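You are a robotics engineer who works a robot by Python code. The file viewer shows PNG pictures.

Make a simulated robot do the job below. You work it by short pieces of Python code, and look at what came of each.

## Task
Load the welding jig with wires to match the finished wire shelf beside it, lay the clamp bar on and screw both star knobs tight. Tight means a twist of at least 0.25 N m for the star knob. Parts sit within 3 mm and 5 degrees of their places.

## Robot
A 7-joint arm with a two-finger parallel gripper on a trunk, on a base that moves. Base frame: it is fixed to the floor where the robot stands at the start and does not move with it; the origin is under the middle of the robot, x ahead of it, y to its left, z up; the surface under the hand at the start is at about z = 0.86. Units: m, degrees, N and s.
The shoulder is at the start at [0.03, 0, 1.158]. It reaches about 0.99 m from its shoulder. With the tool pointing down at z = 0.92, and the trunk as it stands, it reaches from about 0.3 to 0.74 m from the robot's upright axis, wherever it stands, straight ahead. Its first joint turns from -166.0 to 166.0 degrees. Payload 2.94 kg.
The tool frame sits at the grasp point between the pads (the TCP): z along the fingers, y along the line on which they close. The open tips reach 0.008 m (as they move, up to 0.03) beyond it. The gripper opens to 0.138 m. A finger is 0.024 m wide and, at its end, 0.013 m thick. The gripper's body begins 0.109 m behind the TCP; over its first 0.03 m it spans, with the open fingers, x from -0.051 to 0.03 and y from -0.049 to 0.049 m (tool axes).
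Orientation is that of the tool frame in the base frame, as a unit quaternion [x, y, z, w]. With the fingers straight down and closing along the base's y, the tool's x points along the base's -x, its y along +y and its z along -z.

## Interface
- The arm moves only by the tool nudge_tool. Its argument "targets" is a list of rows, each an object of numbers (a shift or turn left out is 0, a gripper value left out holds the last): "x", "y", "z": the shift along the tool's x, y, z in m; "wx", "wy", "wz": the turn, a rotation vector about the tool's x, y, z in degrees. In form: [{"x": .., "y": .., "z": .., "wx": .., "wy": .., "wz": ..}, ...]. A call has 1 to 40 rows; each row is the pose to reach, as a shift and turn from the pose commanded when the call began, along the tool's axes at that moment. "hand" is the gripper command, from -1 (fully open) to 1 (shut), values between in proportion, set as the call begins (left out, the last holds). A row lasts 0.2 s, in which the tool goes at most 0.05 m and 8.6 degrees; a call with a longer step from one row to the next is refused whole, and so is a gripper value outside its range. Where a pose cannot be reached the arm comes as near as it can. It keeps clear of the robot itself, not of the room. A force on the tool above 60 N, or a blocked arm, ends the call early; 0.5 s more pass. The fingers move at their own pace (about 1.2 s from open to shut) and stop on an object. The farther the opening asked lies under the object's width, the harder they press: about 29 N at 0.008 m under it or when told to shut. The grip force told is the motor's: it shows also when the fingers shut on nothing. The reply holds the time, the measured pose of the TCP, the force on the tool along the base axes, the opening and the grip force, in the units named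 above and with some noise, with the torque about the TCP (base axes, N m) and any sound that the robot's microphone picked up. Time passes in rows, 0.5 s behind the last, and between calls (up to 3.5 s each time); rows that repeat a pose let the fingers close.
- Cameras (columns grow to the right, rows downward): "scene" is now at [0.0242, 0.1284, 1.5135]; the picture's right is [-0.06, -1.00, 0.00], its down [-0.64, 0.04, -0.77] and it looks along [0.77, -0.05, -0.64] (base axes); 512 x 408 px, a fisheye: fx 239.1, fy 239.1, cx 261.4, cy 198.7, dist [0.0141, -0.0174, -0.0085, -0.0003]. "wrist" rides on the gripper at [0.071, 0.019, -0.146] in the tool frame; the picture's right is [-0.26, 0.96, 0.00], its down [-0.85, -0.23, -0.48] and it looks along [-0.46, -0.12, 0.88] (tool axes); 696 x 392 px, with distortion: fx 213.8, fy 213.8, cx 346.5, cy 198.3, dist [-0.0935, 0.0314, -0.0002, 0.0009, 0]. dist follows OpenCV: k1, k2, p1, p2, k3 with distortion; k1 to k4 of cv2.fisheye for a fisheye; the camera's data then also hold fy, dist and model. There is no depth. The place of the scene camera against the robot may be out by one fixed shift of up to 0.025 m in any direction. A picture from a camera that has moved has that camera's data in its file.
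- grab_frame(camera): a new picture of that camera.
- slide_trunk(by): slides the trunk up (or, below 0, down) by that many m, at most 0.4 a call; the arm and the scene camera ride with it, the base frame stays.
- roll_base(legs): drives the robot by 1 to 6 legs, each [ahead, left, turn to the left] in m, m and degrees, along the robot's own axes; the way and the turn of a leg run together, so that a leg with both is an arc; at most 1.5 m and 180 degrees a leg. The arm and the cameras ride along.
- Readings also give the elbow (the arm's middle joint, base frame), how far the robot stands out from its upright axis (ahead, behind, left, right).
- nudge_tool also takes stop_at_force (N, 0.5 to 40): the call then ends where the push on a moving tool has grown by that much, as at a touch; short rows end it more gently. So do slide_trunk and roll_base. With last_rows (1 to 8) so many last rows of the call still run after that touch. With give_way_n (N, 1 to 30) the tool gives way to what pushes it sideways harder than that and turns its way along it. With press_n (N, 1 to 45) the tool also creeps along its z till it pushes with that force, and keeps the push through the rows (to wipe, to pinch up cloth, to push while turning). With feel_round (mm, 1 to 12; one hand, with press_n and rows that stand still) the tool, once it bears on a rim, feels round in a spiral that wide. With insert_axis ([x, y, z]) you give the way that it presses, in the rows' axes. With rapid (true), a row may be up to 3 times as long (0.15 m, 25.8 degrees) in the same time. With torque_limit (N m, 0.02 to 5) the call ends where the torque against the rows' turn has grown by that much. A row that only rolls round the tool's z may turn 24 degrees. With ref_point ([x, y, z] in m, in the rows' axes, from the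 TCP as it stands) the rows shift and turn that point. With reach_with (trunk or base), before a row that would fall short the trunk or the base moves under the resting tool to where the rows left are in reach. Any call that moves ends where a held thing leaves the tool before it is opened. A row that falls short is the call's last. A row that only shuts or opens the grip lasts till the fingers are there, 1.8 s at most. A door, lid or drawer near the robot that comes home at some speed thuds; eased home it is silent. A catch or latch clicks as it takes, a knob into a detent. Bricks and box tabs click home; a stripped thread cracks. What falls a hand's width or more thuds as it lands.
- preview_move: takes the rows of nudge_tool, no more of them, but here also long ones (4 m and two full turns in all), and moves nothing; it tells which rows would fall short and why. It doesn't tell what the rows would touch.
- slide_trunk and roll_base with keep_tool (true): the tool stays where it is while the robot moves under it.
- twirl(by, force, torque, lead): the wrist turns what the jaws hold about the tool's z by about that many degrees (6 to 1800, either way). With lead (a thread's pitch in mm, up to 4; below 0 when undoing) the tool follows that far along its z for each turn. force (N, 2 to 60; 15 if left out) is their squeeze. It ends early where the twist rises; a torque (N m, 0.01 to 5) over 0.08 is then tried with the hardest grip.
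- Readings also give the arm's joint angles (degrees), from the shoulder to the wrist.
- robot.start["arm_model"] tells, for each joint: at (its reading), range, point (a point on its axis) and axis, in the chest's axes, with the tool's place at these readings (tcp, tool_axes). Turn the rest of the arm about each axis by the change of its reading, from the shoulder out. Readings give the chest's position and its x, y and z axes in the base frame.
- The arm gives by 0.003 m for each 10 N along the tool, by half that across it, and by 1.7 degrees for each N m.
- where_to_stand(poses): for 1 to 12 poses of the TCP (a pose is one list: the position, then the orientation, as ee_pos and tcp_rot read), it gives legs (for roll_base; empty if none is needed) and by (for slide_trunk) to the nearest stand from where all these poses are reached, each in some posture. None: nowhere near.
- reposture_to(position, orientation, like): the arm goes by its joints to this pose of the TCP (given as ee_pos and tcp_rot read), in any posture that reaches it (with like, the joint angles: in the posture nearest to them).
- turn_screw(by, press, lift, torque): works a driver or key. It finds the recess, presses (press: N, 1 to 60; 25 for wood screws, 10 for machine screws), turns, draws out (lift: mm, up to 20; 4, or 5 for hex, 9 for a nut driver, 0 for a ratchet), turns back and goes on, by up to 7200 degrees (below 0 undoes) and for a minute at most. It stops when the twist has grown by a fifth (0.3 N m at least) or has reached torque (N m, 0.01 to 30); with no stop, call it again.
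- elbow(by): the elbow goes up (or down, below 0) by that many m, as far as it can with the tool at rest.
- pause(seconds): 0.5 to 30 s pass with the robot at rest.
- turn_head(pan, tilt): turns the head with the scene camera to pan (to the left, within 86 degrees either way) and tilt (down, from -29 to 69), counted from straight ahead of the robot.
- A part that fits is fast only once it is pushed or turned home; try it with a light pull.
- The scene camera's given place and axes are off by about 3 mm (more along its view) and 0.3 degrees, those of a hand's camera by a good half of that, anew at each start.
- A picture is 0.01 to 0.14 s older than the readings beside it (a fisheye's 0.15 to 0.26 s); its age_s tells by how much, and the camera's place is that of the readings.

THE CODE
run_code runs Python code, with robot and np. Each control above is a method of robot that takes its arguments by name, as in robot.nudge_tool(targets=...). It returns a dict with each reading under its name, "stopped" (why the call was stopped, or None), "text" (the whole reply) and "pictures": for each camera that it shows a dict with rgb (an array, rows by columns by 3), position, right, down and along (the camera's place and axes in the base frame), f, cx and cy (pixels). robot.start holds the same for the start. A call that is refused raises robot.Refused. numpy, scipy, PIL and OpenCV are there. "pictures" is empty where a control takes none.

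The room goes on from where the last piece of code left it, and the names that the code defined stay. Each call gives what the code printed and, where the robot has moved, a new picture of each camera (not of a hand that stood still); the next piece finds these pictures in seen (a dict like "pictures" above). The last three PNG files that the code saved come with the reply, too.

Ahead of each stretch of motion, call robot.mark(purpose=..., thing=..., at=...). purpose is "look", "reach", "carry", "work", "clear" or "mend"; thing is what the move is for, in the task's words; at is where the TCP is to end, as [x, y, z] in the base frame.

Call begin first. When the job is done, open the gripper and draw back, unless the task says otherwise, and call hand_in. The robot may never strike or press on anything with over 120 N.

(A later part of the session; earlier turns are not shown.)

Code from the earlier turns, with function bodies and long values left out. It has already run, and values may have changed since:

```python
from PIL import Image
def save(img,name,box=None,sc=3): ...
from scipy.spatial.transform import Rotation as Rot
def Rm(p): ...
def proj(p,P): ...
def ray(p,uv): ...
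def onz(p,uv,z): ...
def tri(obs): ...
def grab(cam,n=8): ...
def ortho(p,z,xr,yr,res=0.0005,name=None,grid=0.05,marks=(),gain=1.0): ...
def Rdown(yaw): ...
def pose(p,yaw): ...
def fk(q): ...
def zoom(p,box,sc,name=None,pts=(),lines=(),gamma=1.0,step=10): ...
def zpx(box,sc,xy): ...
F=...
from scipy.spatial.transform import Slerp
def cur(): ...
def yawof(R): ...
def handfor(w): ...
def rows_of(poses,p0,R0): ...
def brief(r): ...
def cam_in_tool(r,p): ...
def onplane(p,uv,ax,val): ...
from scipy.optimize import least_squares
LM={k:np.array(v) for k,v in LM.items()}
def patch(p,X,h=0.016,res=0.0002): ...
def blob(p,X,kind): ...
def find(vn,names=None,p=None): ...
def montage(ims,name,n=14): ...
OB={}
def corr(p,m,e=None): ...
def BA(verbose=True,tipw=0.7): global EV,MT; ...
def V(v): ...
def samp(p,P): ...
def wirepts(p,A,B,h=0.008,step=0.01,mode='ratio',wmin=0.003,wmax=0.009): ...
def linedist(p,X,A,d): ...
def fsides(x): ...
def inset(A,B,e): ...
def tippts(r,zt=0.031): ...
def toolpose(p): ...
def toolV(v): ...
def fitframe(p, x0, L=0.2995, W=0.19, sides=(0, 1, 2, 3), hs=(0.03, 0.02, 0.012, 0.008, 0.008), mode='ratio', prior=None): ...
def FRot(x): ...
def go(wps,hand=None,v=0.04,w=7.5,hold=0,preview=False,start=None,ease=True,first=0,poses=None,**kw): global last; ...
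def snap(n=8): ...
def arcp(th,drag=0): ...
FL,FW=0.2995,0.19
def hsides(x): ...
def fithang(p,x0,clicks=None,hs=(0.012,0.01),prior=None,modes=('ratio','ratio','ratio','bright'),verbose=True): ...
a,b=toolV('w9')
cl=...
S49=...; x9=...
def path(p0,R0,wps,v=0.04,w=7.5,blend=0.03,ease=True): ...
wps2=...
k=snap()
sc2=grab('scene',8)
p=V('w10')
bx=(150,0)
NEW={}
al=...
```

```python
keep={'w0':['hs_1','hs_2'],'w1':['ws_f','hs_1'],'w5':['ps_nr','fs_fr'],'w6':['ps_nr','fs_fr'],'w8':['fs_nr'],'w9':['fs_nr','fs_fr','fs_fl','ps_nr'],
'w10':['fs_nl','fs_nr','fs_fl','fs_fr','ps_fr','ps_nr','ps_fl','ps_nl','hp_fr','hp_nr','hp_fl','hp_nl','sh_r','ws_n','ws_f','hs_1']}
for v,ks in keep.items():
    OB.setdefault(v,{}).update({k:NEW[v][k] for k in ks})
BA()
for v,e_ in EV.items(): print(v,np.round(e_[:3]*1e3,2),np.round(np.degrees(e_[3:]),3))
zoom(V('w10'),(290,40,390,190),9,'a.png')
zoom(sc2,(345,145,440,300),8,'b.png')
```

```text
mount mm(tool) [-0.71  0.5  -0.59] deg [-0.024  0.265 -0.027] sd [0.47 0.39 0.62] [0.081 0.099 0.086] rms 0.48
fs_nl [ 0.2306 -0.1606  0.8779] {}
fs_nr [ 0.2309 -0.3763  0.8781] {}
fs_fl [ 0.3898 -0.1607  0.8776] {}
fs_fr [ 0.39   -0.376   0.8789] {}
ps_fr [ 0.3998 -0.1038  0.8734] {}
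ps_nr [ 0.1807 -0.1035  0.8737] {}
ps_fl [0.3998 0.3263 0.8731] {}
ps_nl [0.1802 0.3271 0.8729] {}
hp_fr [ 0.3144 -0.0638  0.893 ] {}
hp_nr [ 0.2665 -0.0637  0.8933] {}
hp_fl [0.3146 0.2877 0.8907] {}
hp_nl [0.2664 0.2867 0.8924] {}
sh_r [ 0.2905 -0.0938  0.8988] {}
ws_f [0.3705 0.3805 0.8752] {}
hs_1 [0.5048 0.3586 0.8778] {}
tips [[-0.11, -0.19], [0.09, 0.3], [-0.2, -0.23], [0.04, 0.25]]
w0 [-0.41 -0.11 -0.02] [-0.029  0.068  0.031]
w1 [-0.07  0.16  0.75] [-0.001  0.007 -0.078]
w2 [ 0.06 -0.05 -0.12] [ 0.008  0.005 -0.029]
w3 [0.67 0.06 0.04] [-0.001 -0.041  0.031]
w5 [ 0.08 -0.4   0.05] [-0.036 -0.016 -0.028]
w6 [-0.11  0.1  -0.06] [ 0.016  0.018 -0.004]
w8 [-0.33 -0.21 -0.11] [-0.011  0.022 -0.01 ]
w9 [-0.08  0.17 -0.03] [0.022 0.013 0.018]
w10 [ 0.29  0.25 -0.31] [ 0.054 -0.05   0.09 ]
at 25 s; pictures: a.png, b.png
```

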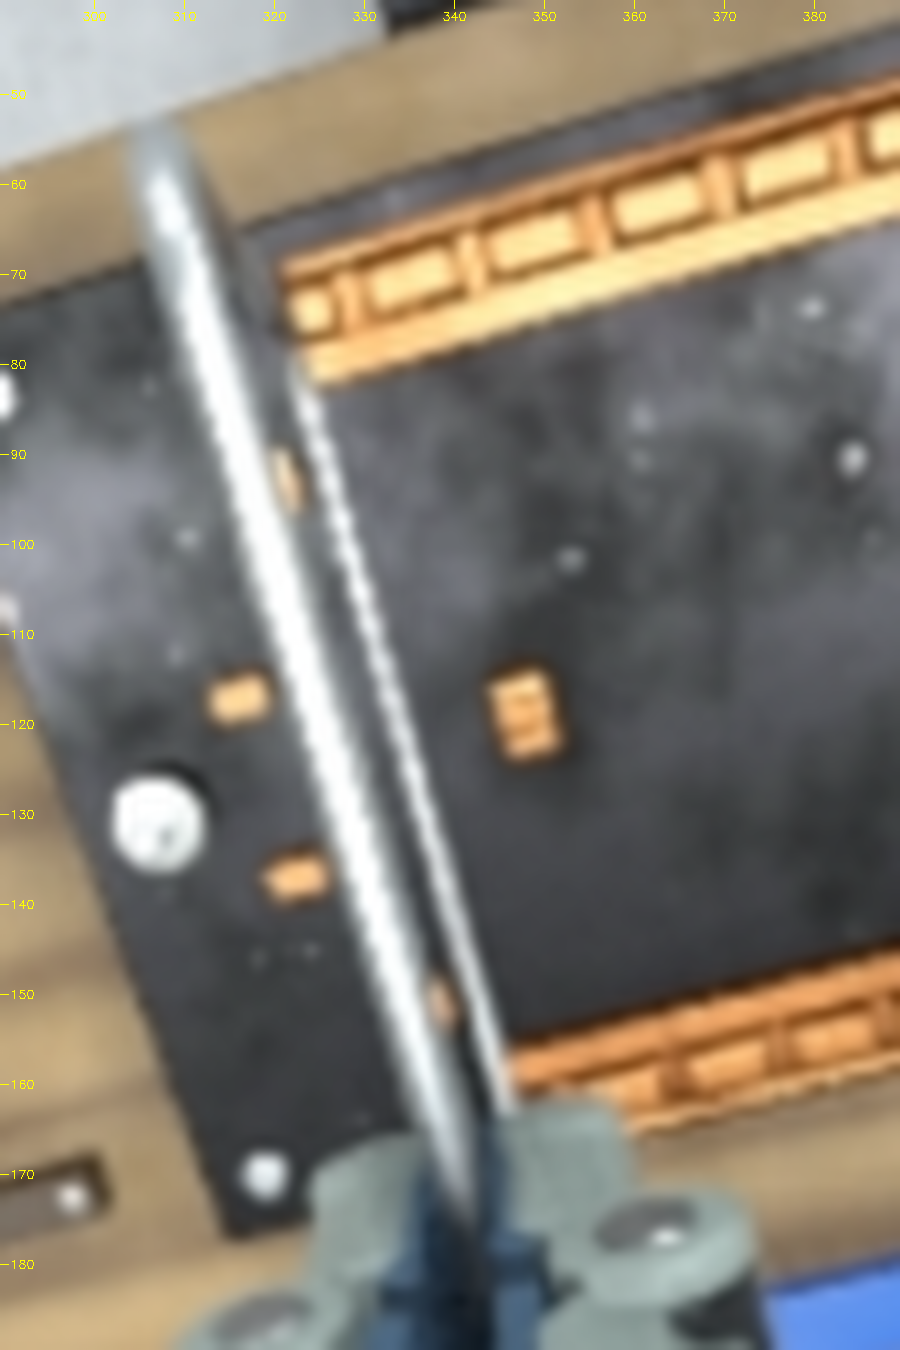

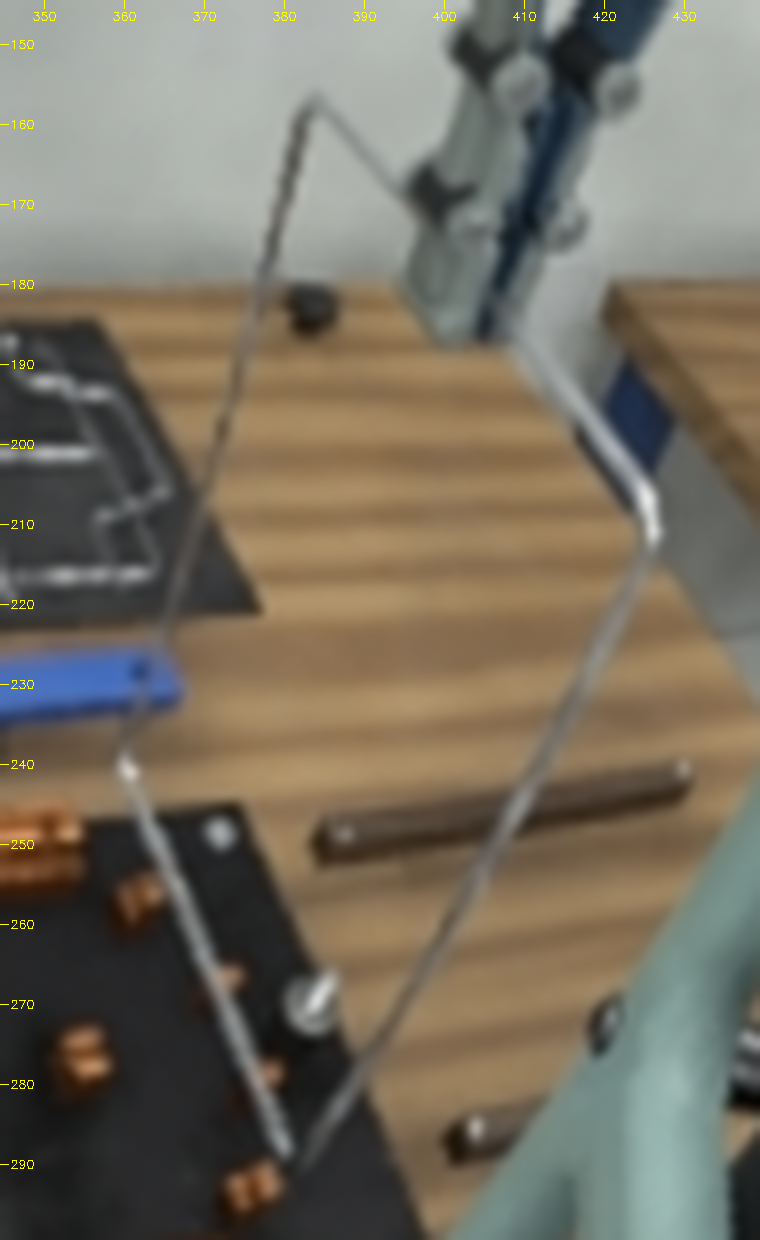

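```python
JC=np.array([0.2903,0.1115])
B1=(270,0);B0=(370,0)
for k_,(a_,b_) in F.items():
    X,e_=tri([(V('w1'),zpx(B1,8,a_)),(V('w0'),zpx(B0,9,b_))]);print(k_,np.round(X[:2]-JC,4),round(X[2],4))
# scene camera fitted to the landmarks
def fitscene(p,obs):
    def mk(x):
        q=dict(p); q['position']=p['position']+x[:3]; q['right'],q['down'],q['along']=Rm(p)@Rot.from_rotvec(x[3:]).as_matrix().T; return q
    f=lambda x:np.r_[((proj(mk(x),np.array([o[0] for o in obs]))-np.array([o[1] for o in obs]))/0.3).ravel(),x[:3]/0.015,x[3:]/0.006]
    s=least_squares(f,np.zeros(6),loss='soft_l1',x_scale=0.001); print('scene',np.round(s.x[:3],4),np.round(np.degrees(s.x[3:]),2),np.round(s.fun[:-6]*0.3,1).tolist()); return mk(s.x)
b1=(345,145); b2=(230,60)
obs=[(LM['ps_fr'],zpx(b1,8,(220,832))),(LM['sh_r'],zpx(b1,8,(312,1008))),(LM['fs_fl'],zpx(b1,8,(345,833))),(LM['fs_fr'],zpx(b1,8,(684,770))),(LM['fs_nl'],zpx(b1,8,(476,1128))),
(LM['ps_fl'],zpx(b2,4,(78,798))),(LM['ps_nl'],zpx(b2,4,(89,1057))),(LM['ps_nr'],zpx(b2,4,(659,974))),(LM['hp_fl'],zpx(b2,4,(134,875))),(LM['hp_nl'],zpx(b2,4,(139,933))),(LM['hs_1'],zpx(b2,4,(34,700)))]
s2=fitscene(sc2,obs)
a,b=toolV('w10'); p=V('w10'); bw=(290,40)
cl=[(p,1,[zpx(bw,9,q) for q in((170,205),(237,440),(300,640),(372,870),(440,1110))]),(p,1,[zpx((150,0),3.5,(752,880))]),
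    (p,3,[zpx(bw,9,q) for q in((309,410),(343,520),(411,740),(463,930),(503,1090))]),
    (s2,1,[zpx(b1,8,q) for q in((345,133),(385,177),(560,395),(620,462))]),(s2,3,[zpx(b1,8,q) for q in((150,824),(200,950),(250,1068),(280,1138))]),
    (s2,0,[zpx(b1,8,q) for q in((298,140),(266,270),(222,430),(180,585))]),(s2,2,[zpx(b1,8,q) for q in((625,600),(570,715),(517,810),(440,955),(370,1065),(325,1133))])]
def fitclicks(cl,x0,prior):
    def res(x):
        s=hsides(x); o=[linedist(c,c['position']+ray(c,uv),s[i][0],s[i][1]-s[i][0])*1e3*(1 if c['model']=='radial' else 0.5) for c,i,uv in cl]
        return np.concatenate(o+[prior(x)])
    s=least_squares(res,x0,loss='soft_l1',f_scale=0.5,x_scale=0.001); print(np.round(s.fun,1).tolist()); return s.x
def HR(x): return Rot.from_euler('z',x[3])*Rot.from_euler('y',x[4])*Rot.from_euler('x',x[5])
# pose as small turns about the tool's axes, to stay clear of the gimbal lock
def hsides2(G,Rw):
    c=[G+Rw.apply([u*FL,w*FW/2,0]) for u,w in((1,1),(0,1),(0,-1),(1,-1))]; return [(c[i],c[(i+1)%4]) for i in range(4)]
def hpose(y,a,b):  # y: G in tool(3), hinge angle, tilt about tool y, turn about tool z
    G=a+b.apply(y[:3]); R_=b*Rot.from_euler('z',y[5])*Rot.from_euler('y',y[4])*Rot.from_euler('x',-y[3])*Rot.from_matrix(np.array([[0,-1,0],[-1,0,0],[0,0,-1]]).T)
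    return G,R_
def res(y):
    s=hsides2(*hpose(y,a,b)); o=[linedist(c,c['position']+ray(c,uv),s[i][0],s[i][1]-s[i][0])*1e3*(1 if c['model']=='radial' else 0.4) for c,i,uv in cl]
    return np.concatenate(o+[[y[0]/0.002,y[1]/0.001,y[5]/0.01]])
s=least_squares(res,[0,0,0.017,1.48,0,0],loss='soft_l1',f_scale=0.5,x_scale=0.001); y10=s.x
print(np.round(s.fun,1).tolist()); print('G in tool',np.round(y10[:3],4),np.round(np.degrees(y10[3:]),2),a)
S10=hsides2(*hpose(y10,a,b)); print(np.round([q[0] for q in S10],4))
Image.fromarray(np.hstack([zoom(p,(290,40,390,270),5,lines=S10),zoom(s2,(345,115,440,345),5,lines=S10)])).save('a.png')
Image.fromarray(np.vstack([ortho(V(v),0.8875,(0.17,0.41),(-0.12,0.34),0.0003,grid=0.02) for v in('w1','w10')])).save('b.png')
```

```text
stud sh [ 1.000e-04 -2.049e-01] 0.8986
hpost [ 0.0241 -0.1751] 0.8923
screw [ 0.1097 -0.2153] 0.8726
fork c [ 0.0002 -0.1051] 0.8877
fork prong [ 0.0072 -0.1053] 0.892
ledge corner [ 0.0888 -0.1355] 0.8865
L ledge [ 0.0698 -0.1491] 0.8887
L stop [ 0.0693 -0.1575] 0.8941
spatter [ 0.0469 -0.1962] 0.8699
tooth1 [ 0.1043 -0.1049] 0.8972
outer wall [ 0.1149 -0.135 ] 0.8988
scene [-0.0047 -0.0051 -0.0106] [0.12 0.26 0.13] [0.3, 0.2, 0.0, -0.2, -0.6, -0.4, -0.3, 0.2, 0.0, 0.0, 0.0, 0.2, -0.3, 0.2, 0.2, -0.1, -0.2, 0.2, 0.1, -0.2, 0.8, -0.2]
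[0.2, -0.0, 0.1, 0.3, -0.0, -0.6, 0.5, -0.0, -1.1, -0.7, 0.6, 0.3, 0.1, 0.3, -0.4, 0.3, -0.1, 0.2, 0.6, -0.3, -0.4, -0.6, -0.3, -0.3, -0.4, -0.1, -0.5, -0.0, 0.2, -0.0, 0.4, -0.2]
G in tool [-0.      0.0004  0.012 ] [86.14  0.99 -0.12] [2.88239317e-01 2.54524551e-04 1.26667532e+00]
[[ 3.7920e-01 -2.0100e-02  9.5460e-01]
 [ 3.8330e-01  3.0000e-04  1.2534e+00]
 [ 1.9330e-01  9.0000e-04  1.2559e+00]
 [ 1.8920e-01 -1.9500e-02  9.5720e-01]]
at 25 s; pictures: a.png, b.png
```

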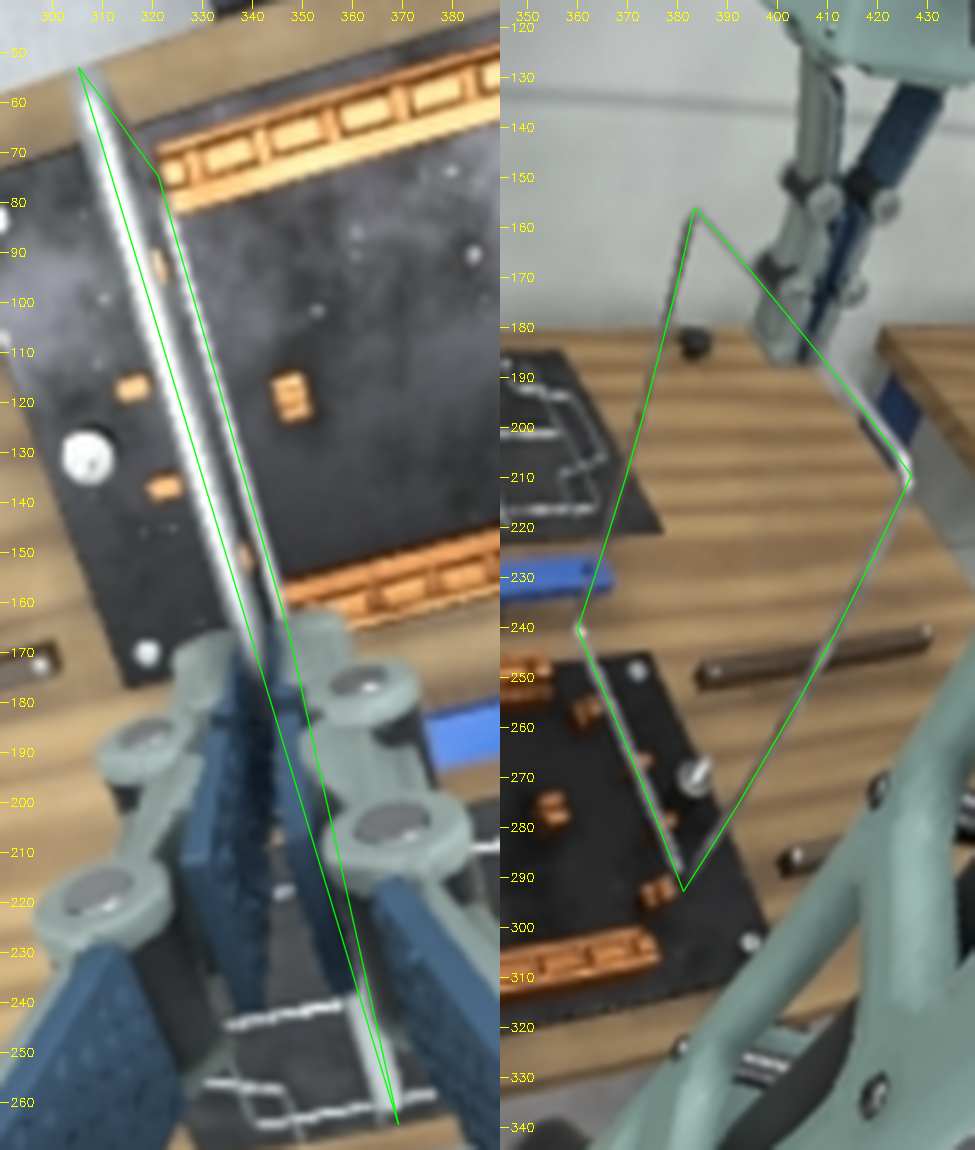

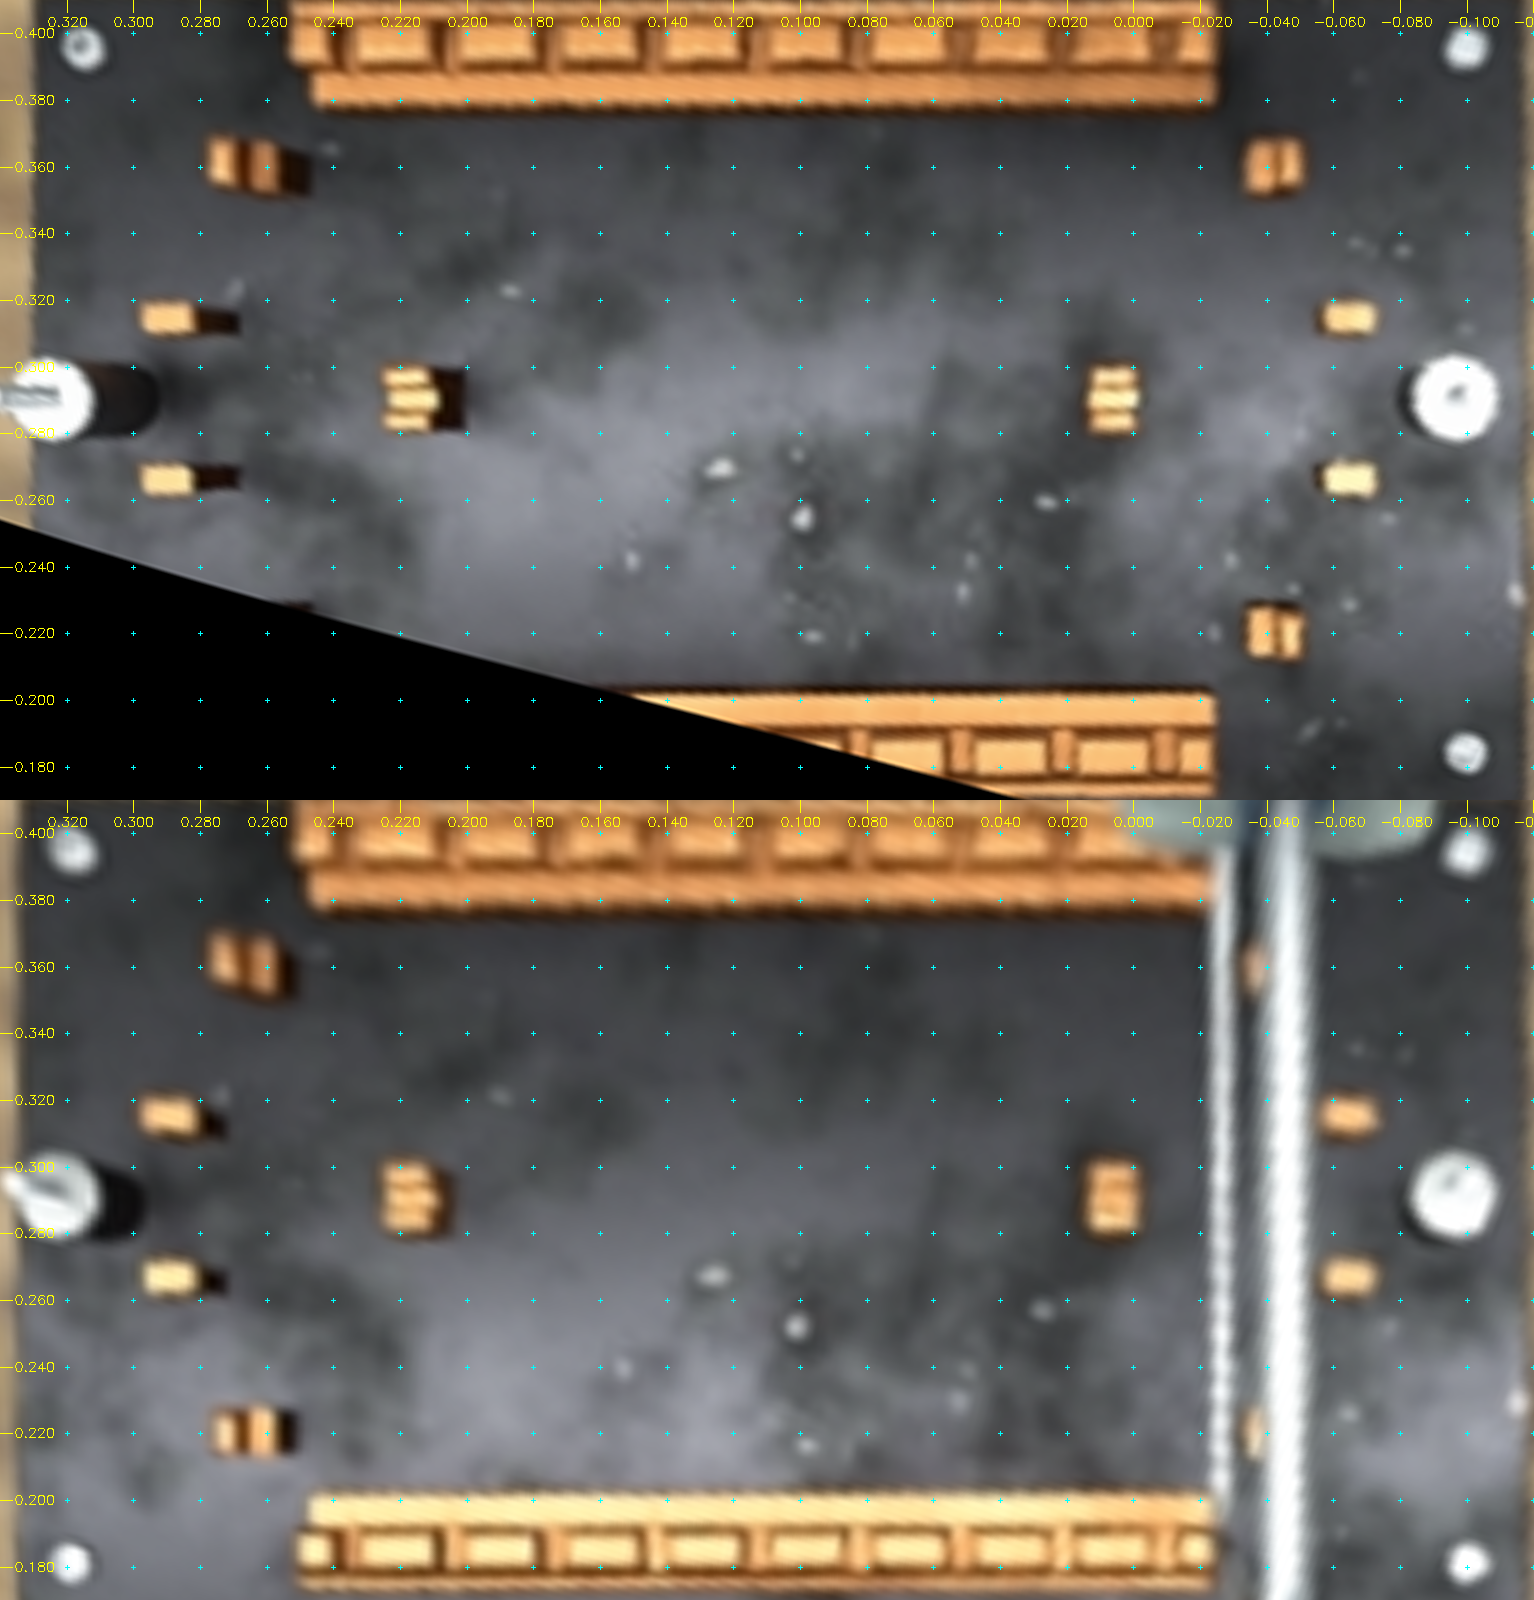

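```python
a,b=toolV('w10')
Rt=Rot.from_euler('y',-0.6,degrees=True)*Rot.from_euler('z',0.15,degrees=True)*b
go([((0.2903,-0.0182,1.214),Rt)],v=0.01,ease=3,start=(a,b),hold=1)
k=snap(); print(k); sc3=grab('scene',8)
NEW[k],ims=find(k,['fs_nl','fs_nr','fs_fl','fs_fr','ps_fr','ps_nr','ps_fl','ps_nl','hp_fr','hp_nr','hp_fl','hp_nl','sh_r','ws_n','ws_f','hs_1'],V(k)); montage(ims,'c.png',8)
zoom(V(k),(290,40,390,190),9,'a.png')
zoom(sc3,(345,170,440,320),8,'b.png')
```

```text
t 27.1 pos [0.2914, -0.0186, 1.214] yaw -0.12 z [ 0.01   -0.002  -0.9999] F [-0.8, 0.4, -1.6] T [0.03, -0.01, 0.03] w 0.0044 g 27.1 q [53.5, 0.7, 21.2, 100.2, 0.0, 78.6, -32.2] stopped None
  >> joints allow a turn about the tool's z of: [200.0, -140.0]
w11
at 27 s; pictures: scene, wrist, c.png, a.png, b.png
```

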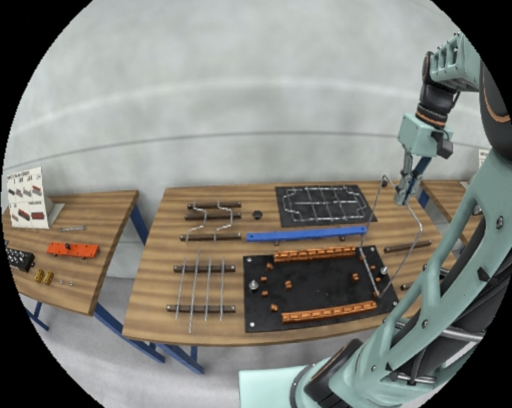

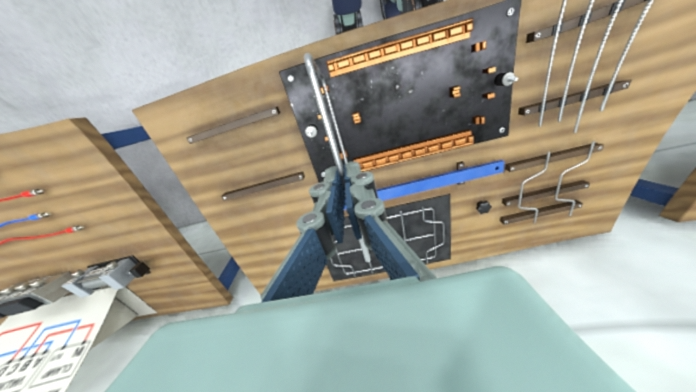

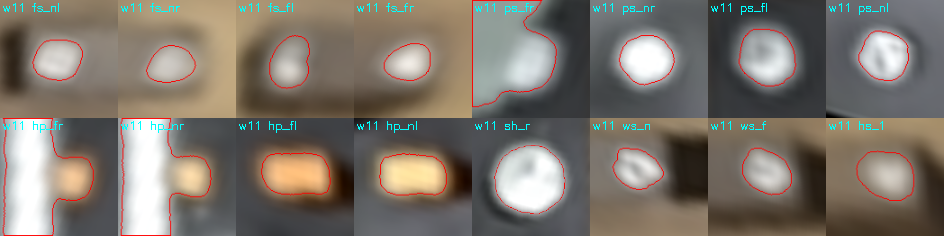

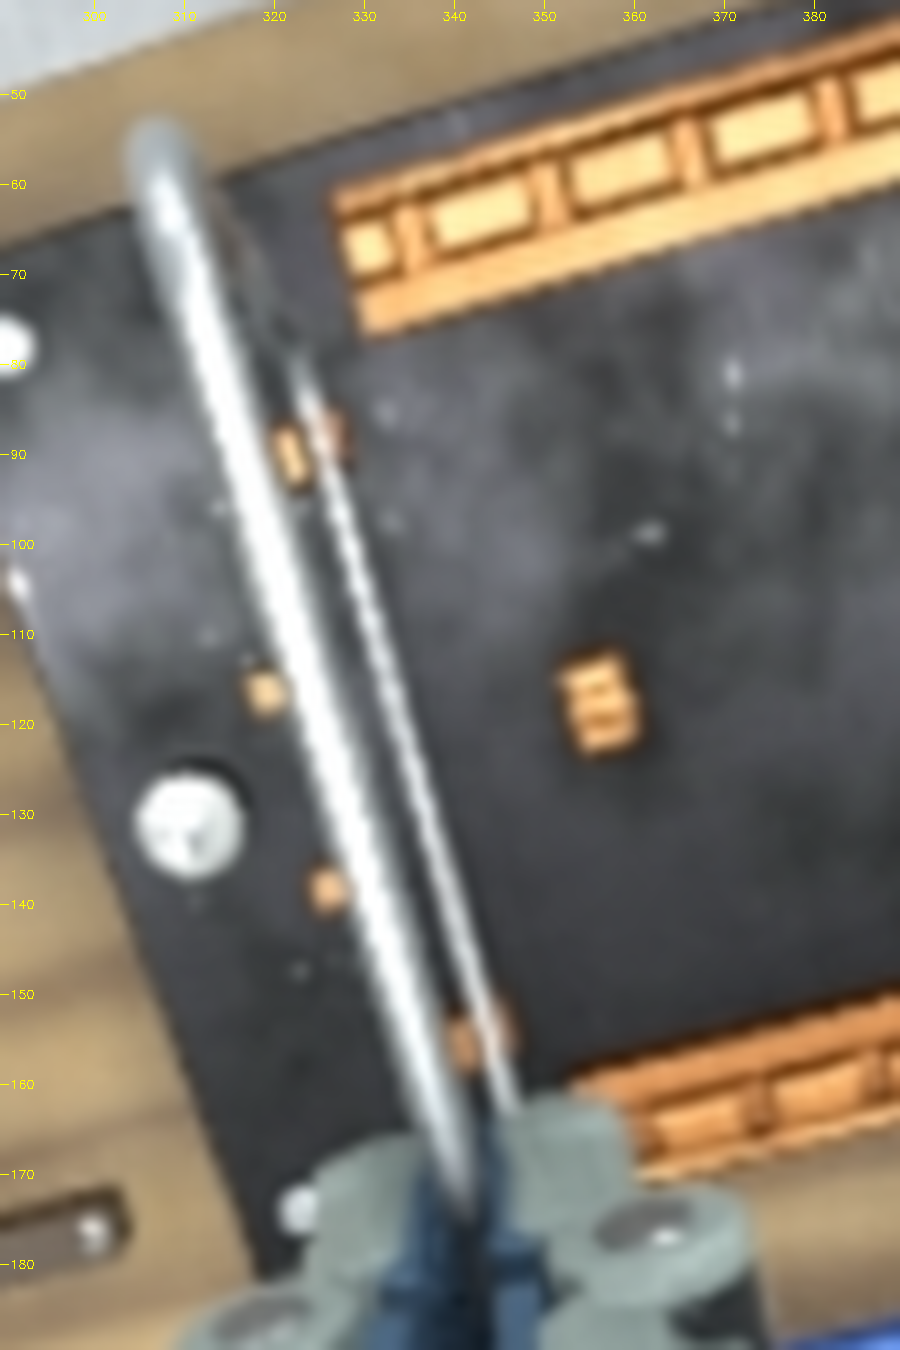

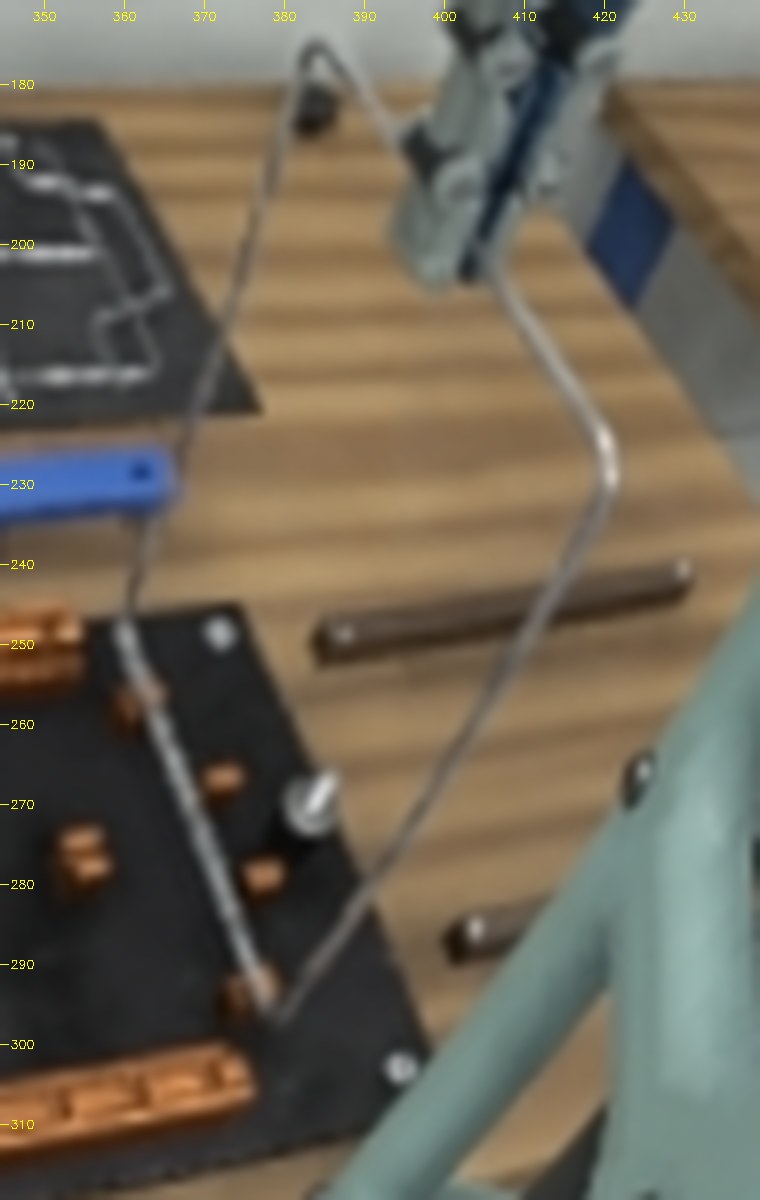

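```python
OB['w11']={k:v for k,v in NEW['w11'].items() if k not in('ps_fr','hp_fr','hp_nr','fs_fl')}
BA(False)
for k in('ps_fr','ps_nr','ps_fl','ps_nl','hp_fr','hp_nr','hp_fl','hp_nl','sh_r'): print(k,np.round(LM[k],4))
b1=(345,170)
obs3=[(LM['ps_fr'],zpx(b1,8,(220,632))),(LM['sh_r'],zpx(b1,8,(311,806))),(LM['fs_fl'],zpx(b1,8,(345,633))),(LM['fs_fr'],zpx(b1,8,(684,570))),(LM['fs_nl'],zpx(b1,8,(476,928))),(LM['hp_fr'],zpx(b1,8,(223,777))),(LM['hp_nr'],zpx(b1,8,(263,875))),(LM['ps_nr'],zpx(b1,8,(400,1067)))]+obs[5:7]+obs[8:]
print(sc2['position'],sc3['position'])
s3=fitscene(sc3,obs3)
a,b=toolV('w11'); p=V('w11')
cl=[(p,1,[zpx(bw,9,q) for q in((170,205),(237,440),(300,640),(372,870),(440,1110))]),(p,1,[zpx((150,0),3.5,(752,880))]),
    (p,3,[zpx(bw,9,q) for q in((310,400),(343,520),(394,690),(459,915),(505,1090))]),
    (s3,1,[zpx(b1,8,q) for q in((350,78),(385,128),(520,305),(575,390))]),(s3,3,[zpx(b1,8,q) for q in((143,685),(178,770),(210,858),(250,960))]),
    (s3,0,[zpx(b1,8,q) for q in((293,105),(268,200),(232,310),(197,415),(145,560))]),(s3,2,[zpx(b1,8,q) for q in((575,550),(520,650),(465,750),(405,850),(325,952))])]
s=least_squares(res,y10,loss='soft_l1',f_scale=0.5,x_scale=0.001); y11=s.x
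print(np.round(s.fun,1).tolist()); print('G in tool',np.round(y11[:3],4),np.round(np.degrees(y11[3:]),2),a)
S11=hsides2(*hpose(y11,a,b)); print(np.round([q[0] for q in S11],4))
ortho(p,0.8875,(0.17,0.41),(-0.08,0.02),0.0002,'a.png',grid=0.01)
```

```text
ps_fr [ 0.3998 -0.1039  0.8735]
ps_nr [ 0.1807 -0.1035  0.8737]
ps_fl [0.3998 0.3259 0.8733]
ps_nl [0.1804 0.3269 0.8729]
hp_fr [ 0.3144 -0.0638  0.8931]
hp_nr [ 0.2665 -0.0638  0.8933]
hp_fl [0.3146 0.2866 0.8919]
hp_nl [0.2665 0.2863 0.8928]
sh_r [ 0.2904 -0.0938  0.8988]
[-0.0457  0.3193  1.5135] [-0.0456  0.3193  1.5135]
scene [-0.0058 -0.005  -0.011 ] [0.12 0.17 0.1 ] [0.3, 0.1, 0.1, 0.0, -0.6, -0.4, -0.3, 0.2, -0.0, -0.1, 0.2, -0.1, 0.1, -0.0, -0.0, -0.0, -0.0, 0.2, -0.3, 0.1, -0.2, 0.2, 0.1, -0.2, 0.8, -0.1]
[0.2, -0.0, 0.2, 0.4, 0.1, -0.2, 0.2, 0.4, -0.2, -0.5, 0.3, 0.1, 0.3, -0.7, -0.5, -0.3, -0.0, -0.3, 0.1, 0.1, 0.4, -0.0, -0.2, -0.6, -0.0, -0.1, -0.5, -0.8, 0.7, 0.3, 0.4, -0.0]
G in tool [0.0006 0.0004 0.0106] [ 8.622e+01  7.000e-01 -2.000e-02] [ 0.2906761  -0.01823255  1.21356233]
[[ 0.3849 -0.0384  0.9041]
 [ 0.3852 -0.0182  1.2029]
 [ 0.1952 -0.0176  1.2031]
 [ 0.1949 -0.0378  0.9042]]
at 27 s; pictures: a.png
```

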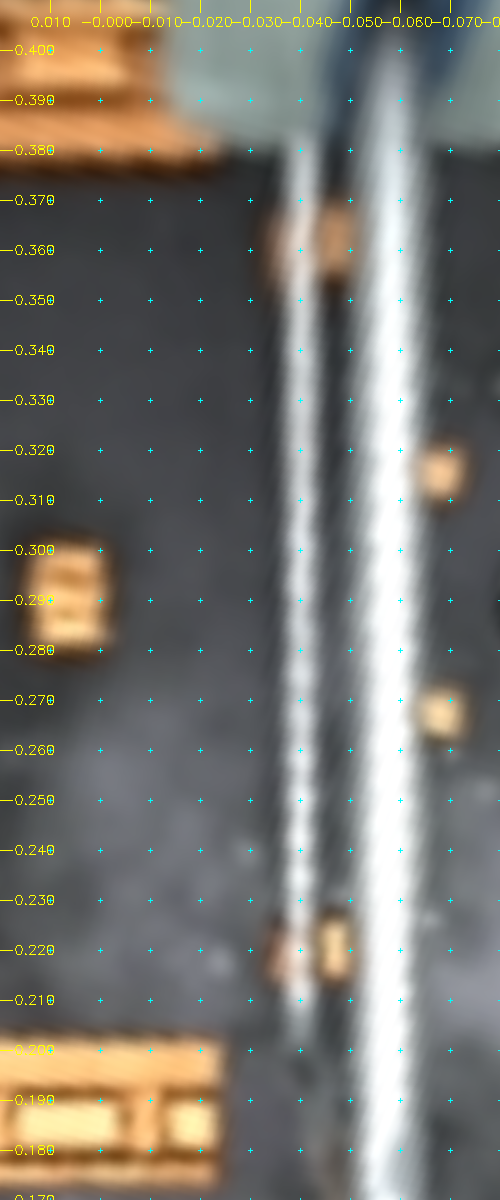

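```python
a,b=toolV('w11')
go([],poses=[(a+[0,0,-d],b) for d in (0.003,0.006,0.008,0.0095,0.011,0.0125,0.014,0.0155,0.017,0.018,0.019,0.02)],start=(a,b),stop_at_force=3.5)
k=snap(); print(k,toolV(k)[0])
zoom(V(k),(290,40,390,190),9,'a.png')
```

```text
t 28.9 pos [0.2909, -0.0181, 1.2044] yaw -0.12 z [ 0.01   -0.002  -0.9999] F [0.2, -0.2, -1.0] T [-0.01, 0.02, -0.02] w 0.0044 g 27.0 q [53.2, 1.0, 21.2, 101.4, -0.1, 77.1, -32.0] stopped stopped in row 6: the force on the tool changed by as much as was asked; the commanded pose now lies on the row's line, as far along as the tool got
  >> joints allow a turn about the tool's z of: [200.0, -140.0]
  >> stopped in row 6: the force on the tool changed by as much as was asked; the commanded pose now lies on the row's line, as far along as the tool got
w12 [ 0.29015155 -0.01703408  1.20360015]
at 29 s; pictures: scene, wrist, a.png
```

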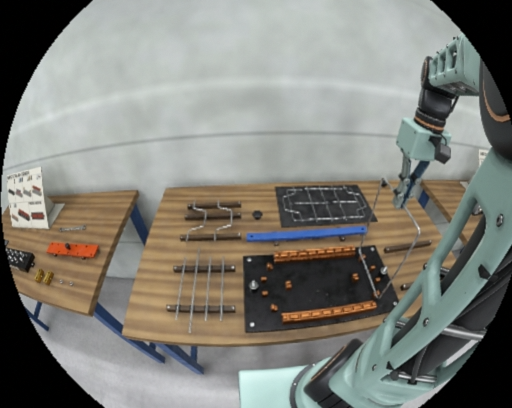

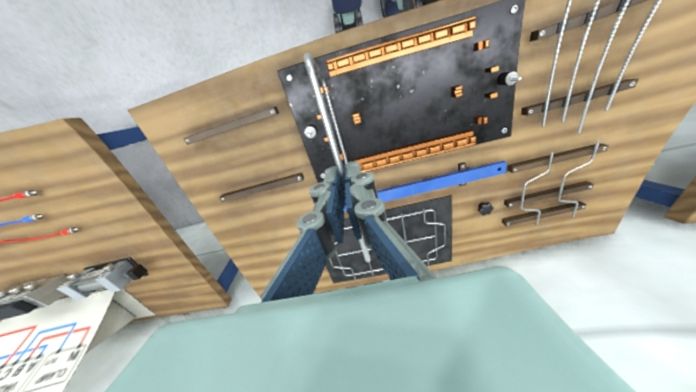

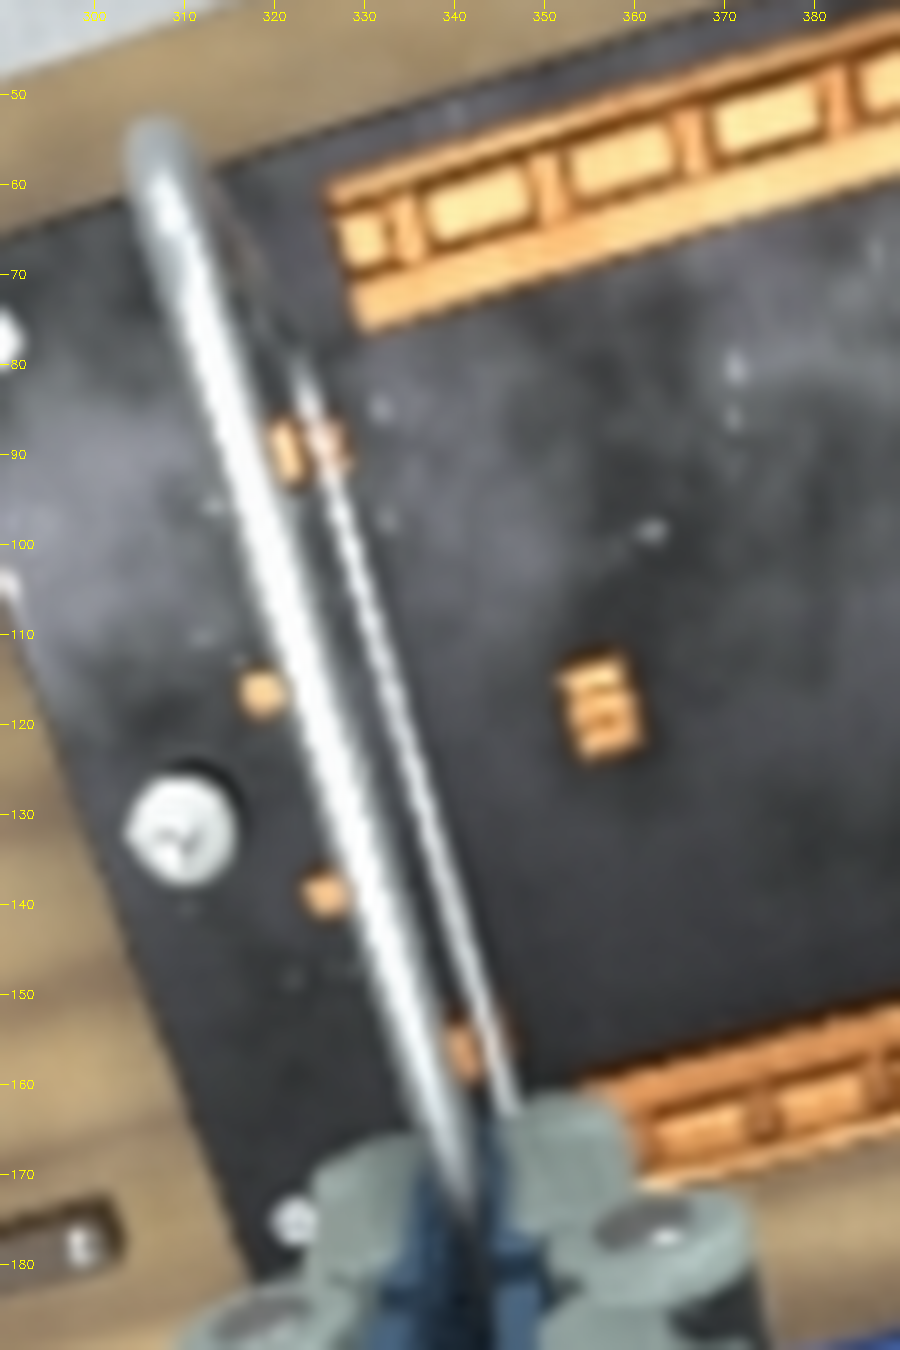

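```python
a=np.array([0.2906,-0.0178,1.2040]); b=toolV('w12')[1]
P0=np.array([0.2906,-0.0383,0.8895]); zo=0.0157
def lay(phi,d,py=None): 
    t=np.radians(phi); P=P0.copy()
    if py is not None: P[1]=py
    return P+(FL-d)*np.array([0,np.sin(t),np.cos(t)])+[0,0,zo]
print(lay(3.9,0))
ph=[3.9,4.6,6,8,11,14.5,18.5,23,27.5,32,36.5,40.5,43.5,45]
dl=[0.0016,0.0021,0.0023,0.0024,0.0025,0.0026,0.0027,0.0027,0.0027,0.0026,0.0024,0.0022,0.002,0.002]
go([],poses=[(lay(f_,d_),b) for f_,d_ in zip(ph,dl)],start=(a,b),hold=2)
k=snap(); print(k,toolV(k)[0],lay(45,0.002))
zoom(V(k),(160,0,460,290),4.5,'a.png')
ortho(V(k),0.8895,(0.16,0.42),(-0.12,0.1),0.00025,'b.png',grid=0.02)
```

```text
[ 0.2906     -0.01792942  1.20400644]
t 33.9 pos [0.2908, 0.1718, 1.1147] yaw -0.12 z [ 0.01   -0.004  -0.9999] F [-0.4, 1.3, 0.7] T [-0.01, -0.04, -0.06] w 0.0044 g 26.8 q [-15.4, -5.4, -17.5, 122.8, -2.0, 61.7, -1.0] stopped None
  >> mean force: [-0.11, 0.5, -0.5]
  >> joints allow a turn about the tool's z of: [30.0, -170.0]
w13 [0.2898934  0.17171934 1.11601927] [0.2906     0.17206427 1.11556427]
at 34 s; pictures: scene, wrist, a.png, b.png
```

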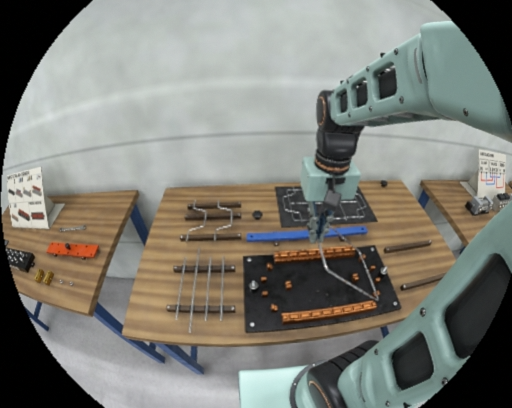

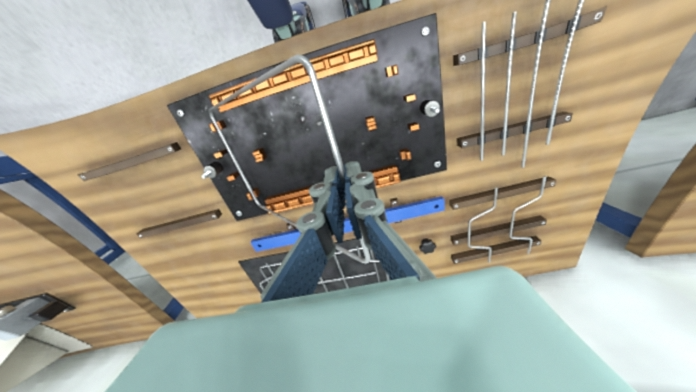

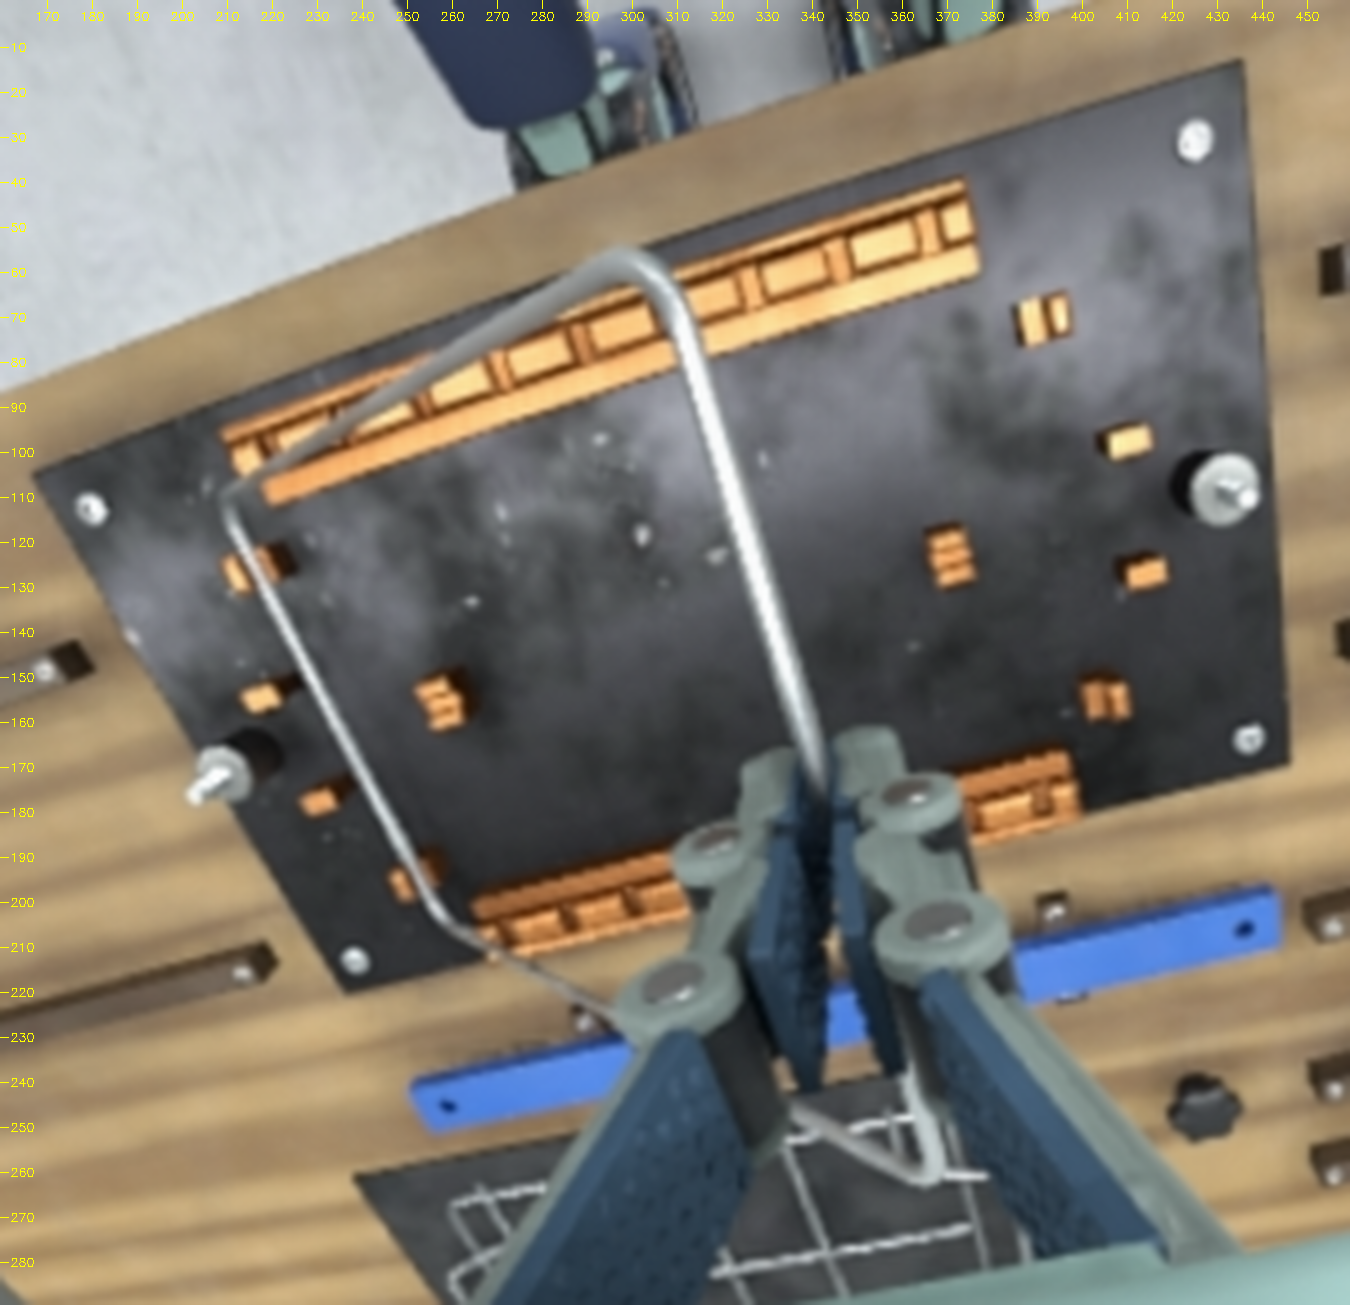

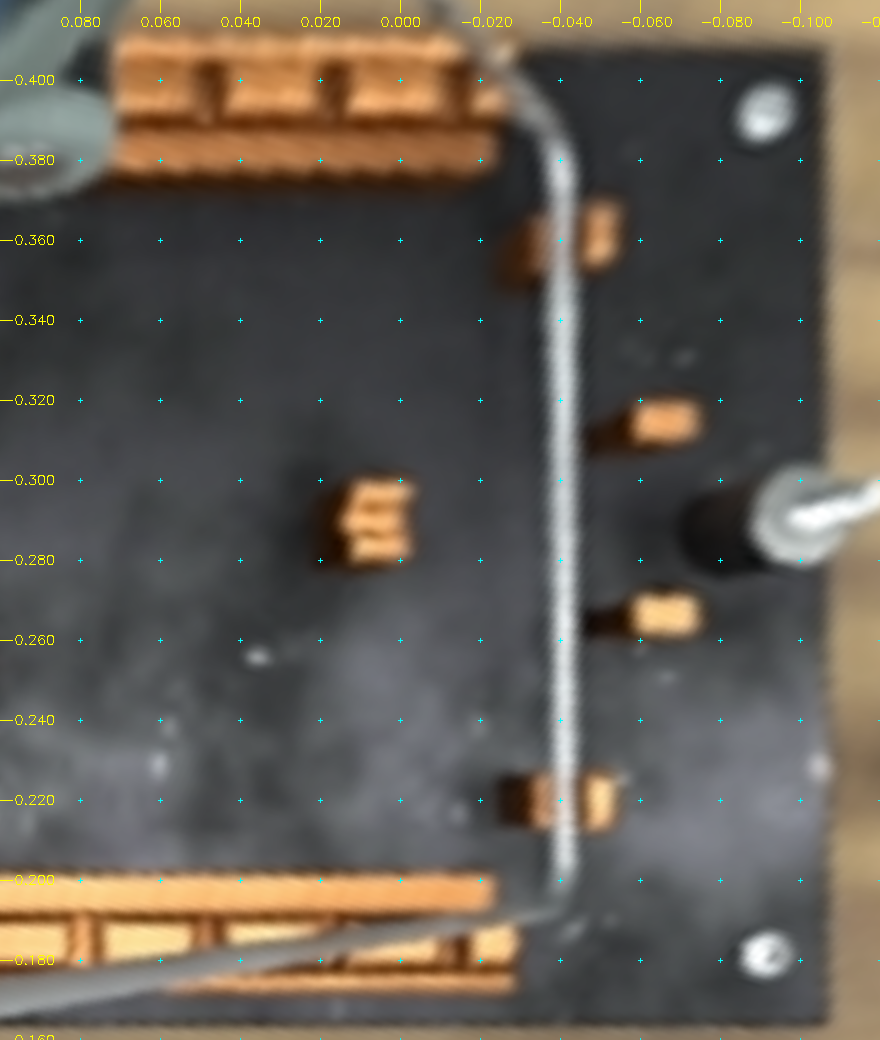

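```python
k='w13'
p=V(k)
for nm,xy,z in (('ws_nl',(598,16),0.879),('ws_fl',(568,117),0.879),('hs_1l',(551,183),0.879)):
    LM[nm]=onz(p,xy,z)[0]
NEW[k],ims=find(k,None,p); montage(ims,'c.png',12)
a,b=toolV(k); bx=(160,0)
cl=[(p,1,[zpx(bx,4.5,q) for q in((690,345),(735,500),(775,630),(805,735),(922,1110))]),(p,3,[zpx(bx,4.5,q) for q in((243,540),(290,632),(350,746),(400,841),(430,897))]),
    (p,2,[zpx(bx,4.5,q) for q in((300,452),(400,388),(500,328),(570,286))]),(p,0,[zpx(bx,4.5,q) for q in((520,965),(570,995),(820,1127),(880,1158))])]
def res(y):
    s=hsides2(*hpose(y,a,b)); o=[linedist(c,c['position']+ray(c,uv),s[i][0],s[i][1]-s[i][0])*1e3 for c,i,uv in cl]
    return np.concatenate(o+[[y[0]/0.003,y[1]/0.001,y[5]/0.01,(s[3][0][2]-0.8895)/0.0005,(s[3][1][2]-0.8895)/0.0005]])
s=least_squares(res,[0,0,0.015,0.78,0,0],loss='soft_l1',f_scale=0.5,x_scale=0.001); y13=s.x
print(np.round(s.fun,1).tolist()); print('G in tool',np.round(y13[:3],4),np.round(np.degrees(y13[3:]),2),a)
S13=hsides2(*hpose(y13,a,b)); print(np.round([q[0] for q in S13],4))
zoom(p,(190,40,400,280),5,'a.png',lines=S13)
```

```text
[0.4, 0.1, 0.3, 0.1, 1.0, 0.5, 0.5, -0.0, -0.2, -0.3, -0.1, 0.4, 0.3, 0.4, 0.2, 1.2, 0.7, 0.6, 0.1, -0.0, -0.1, 0.1, 0.7]
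G in tool [ 0.0004 -0.      0.0142] [ 4.531e+01  5.100e-01 -4.000e-02] [0.2898934  0.17171934 1.11601927]
[[ 0.3838 -0.0403  0.8898]
 [ 0.3846  0.1712  1.102 ]
 [ 0.1946  0.1722  1.1017]
 [ 0.1938 -0.0393  0.8895]]
at 34 s; pictures: c.png, a.png
```

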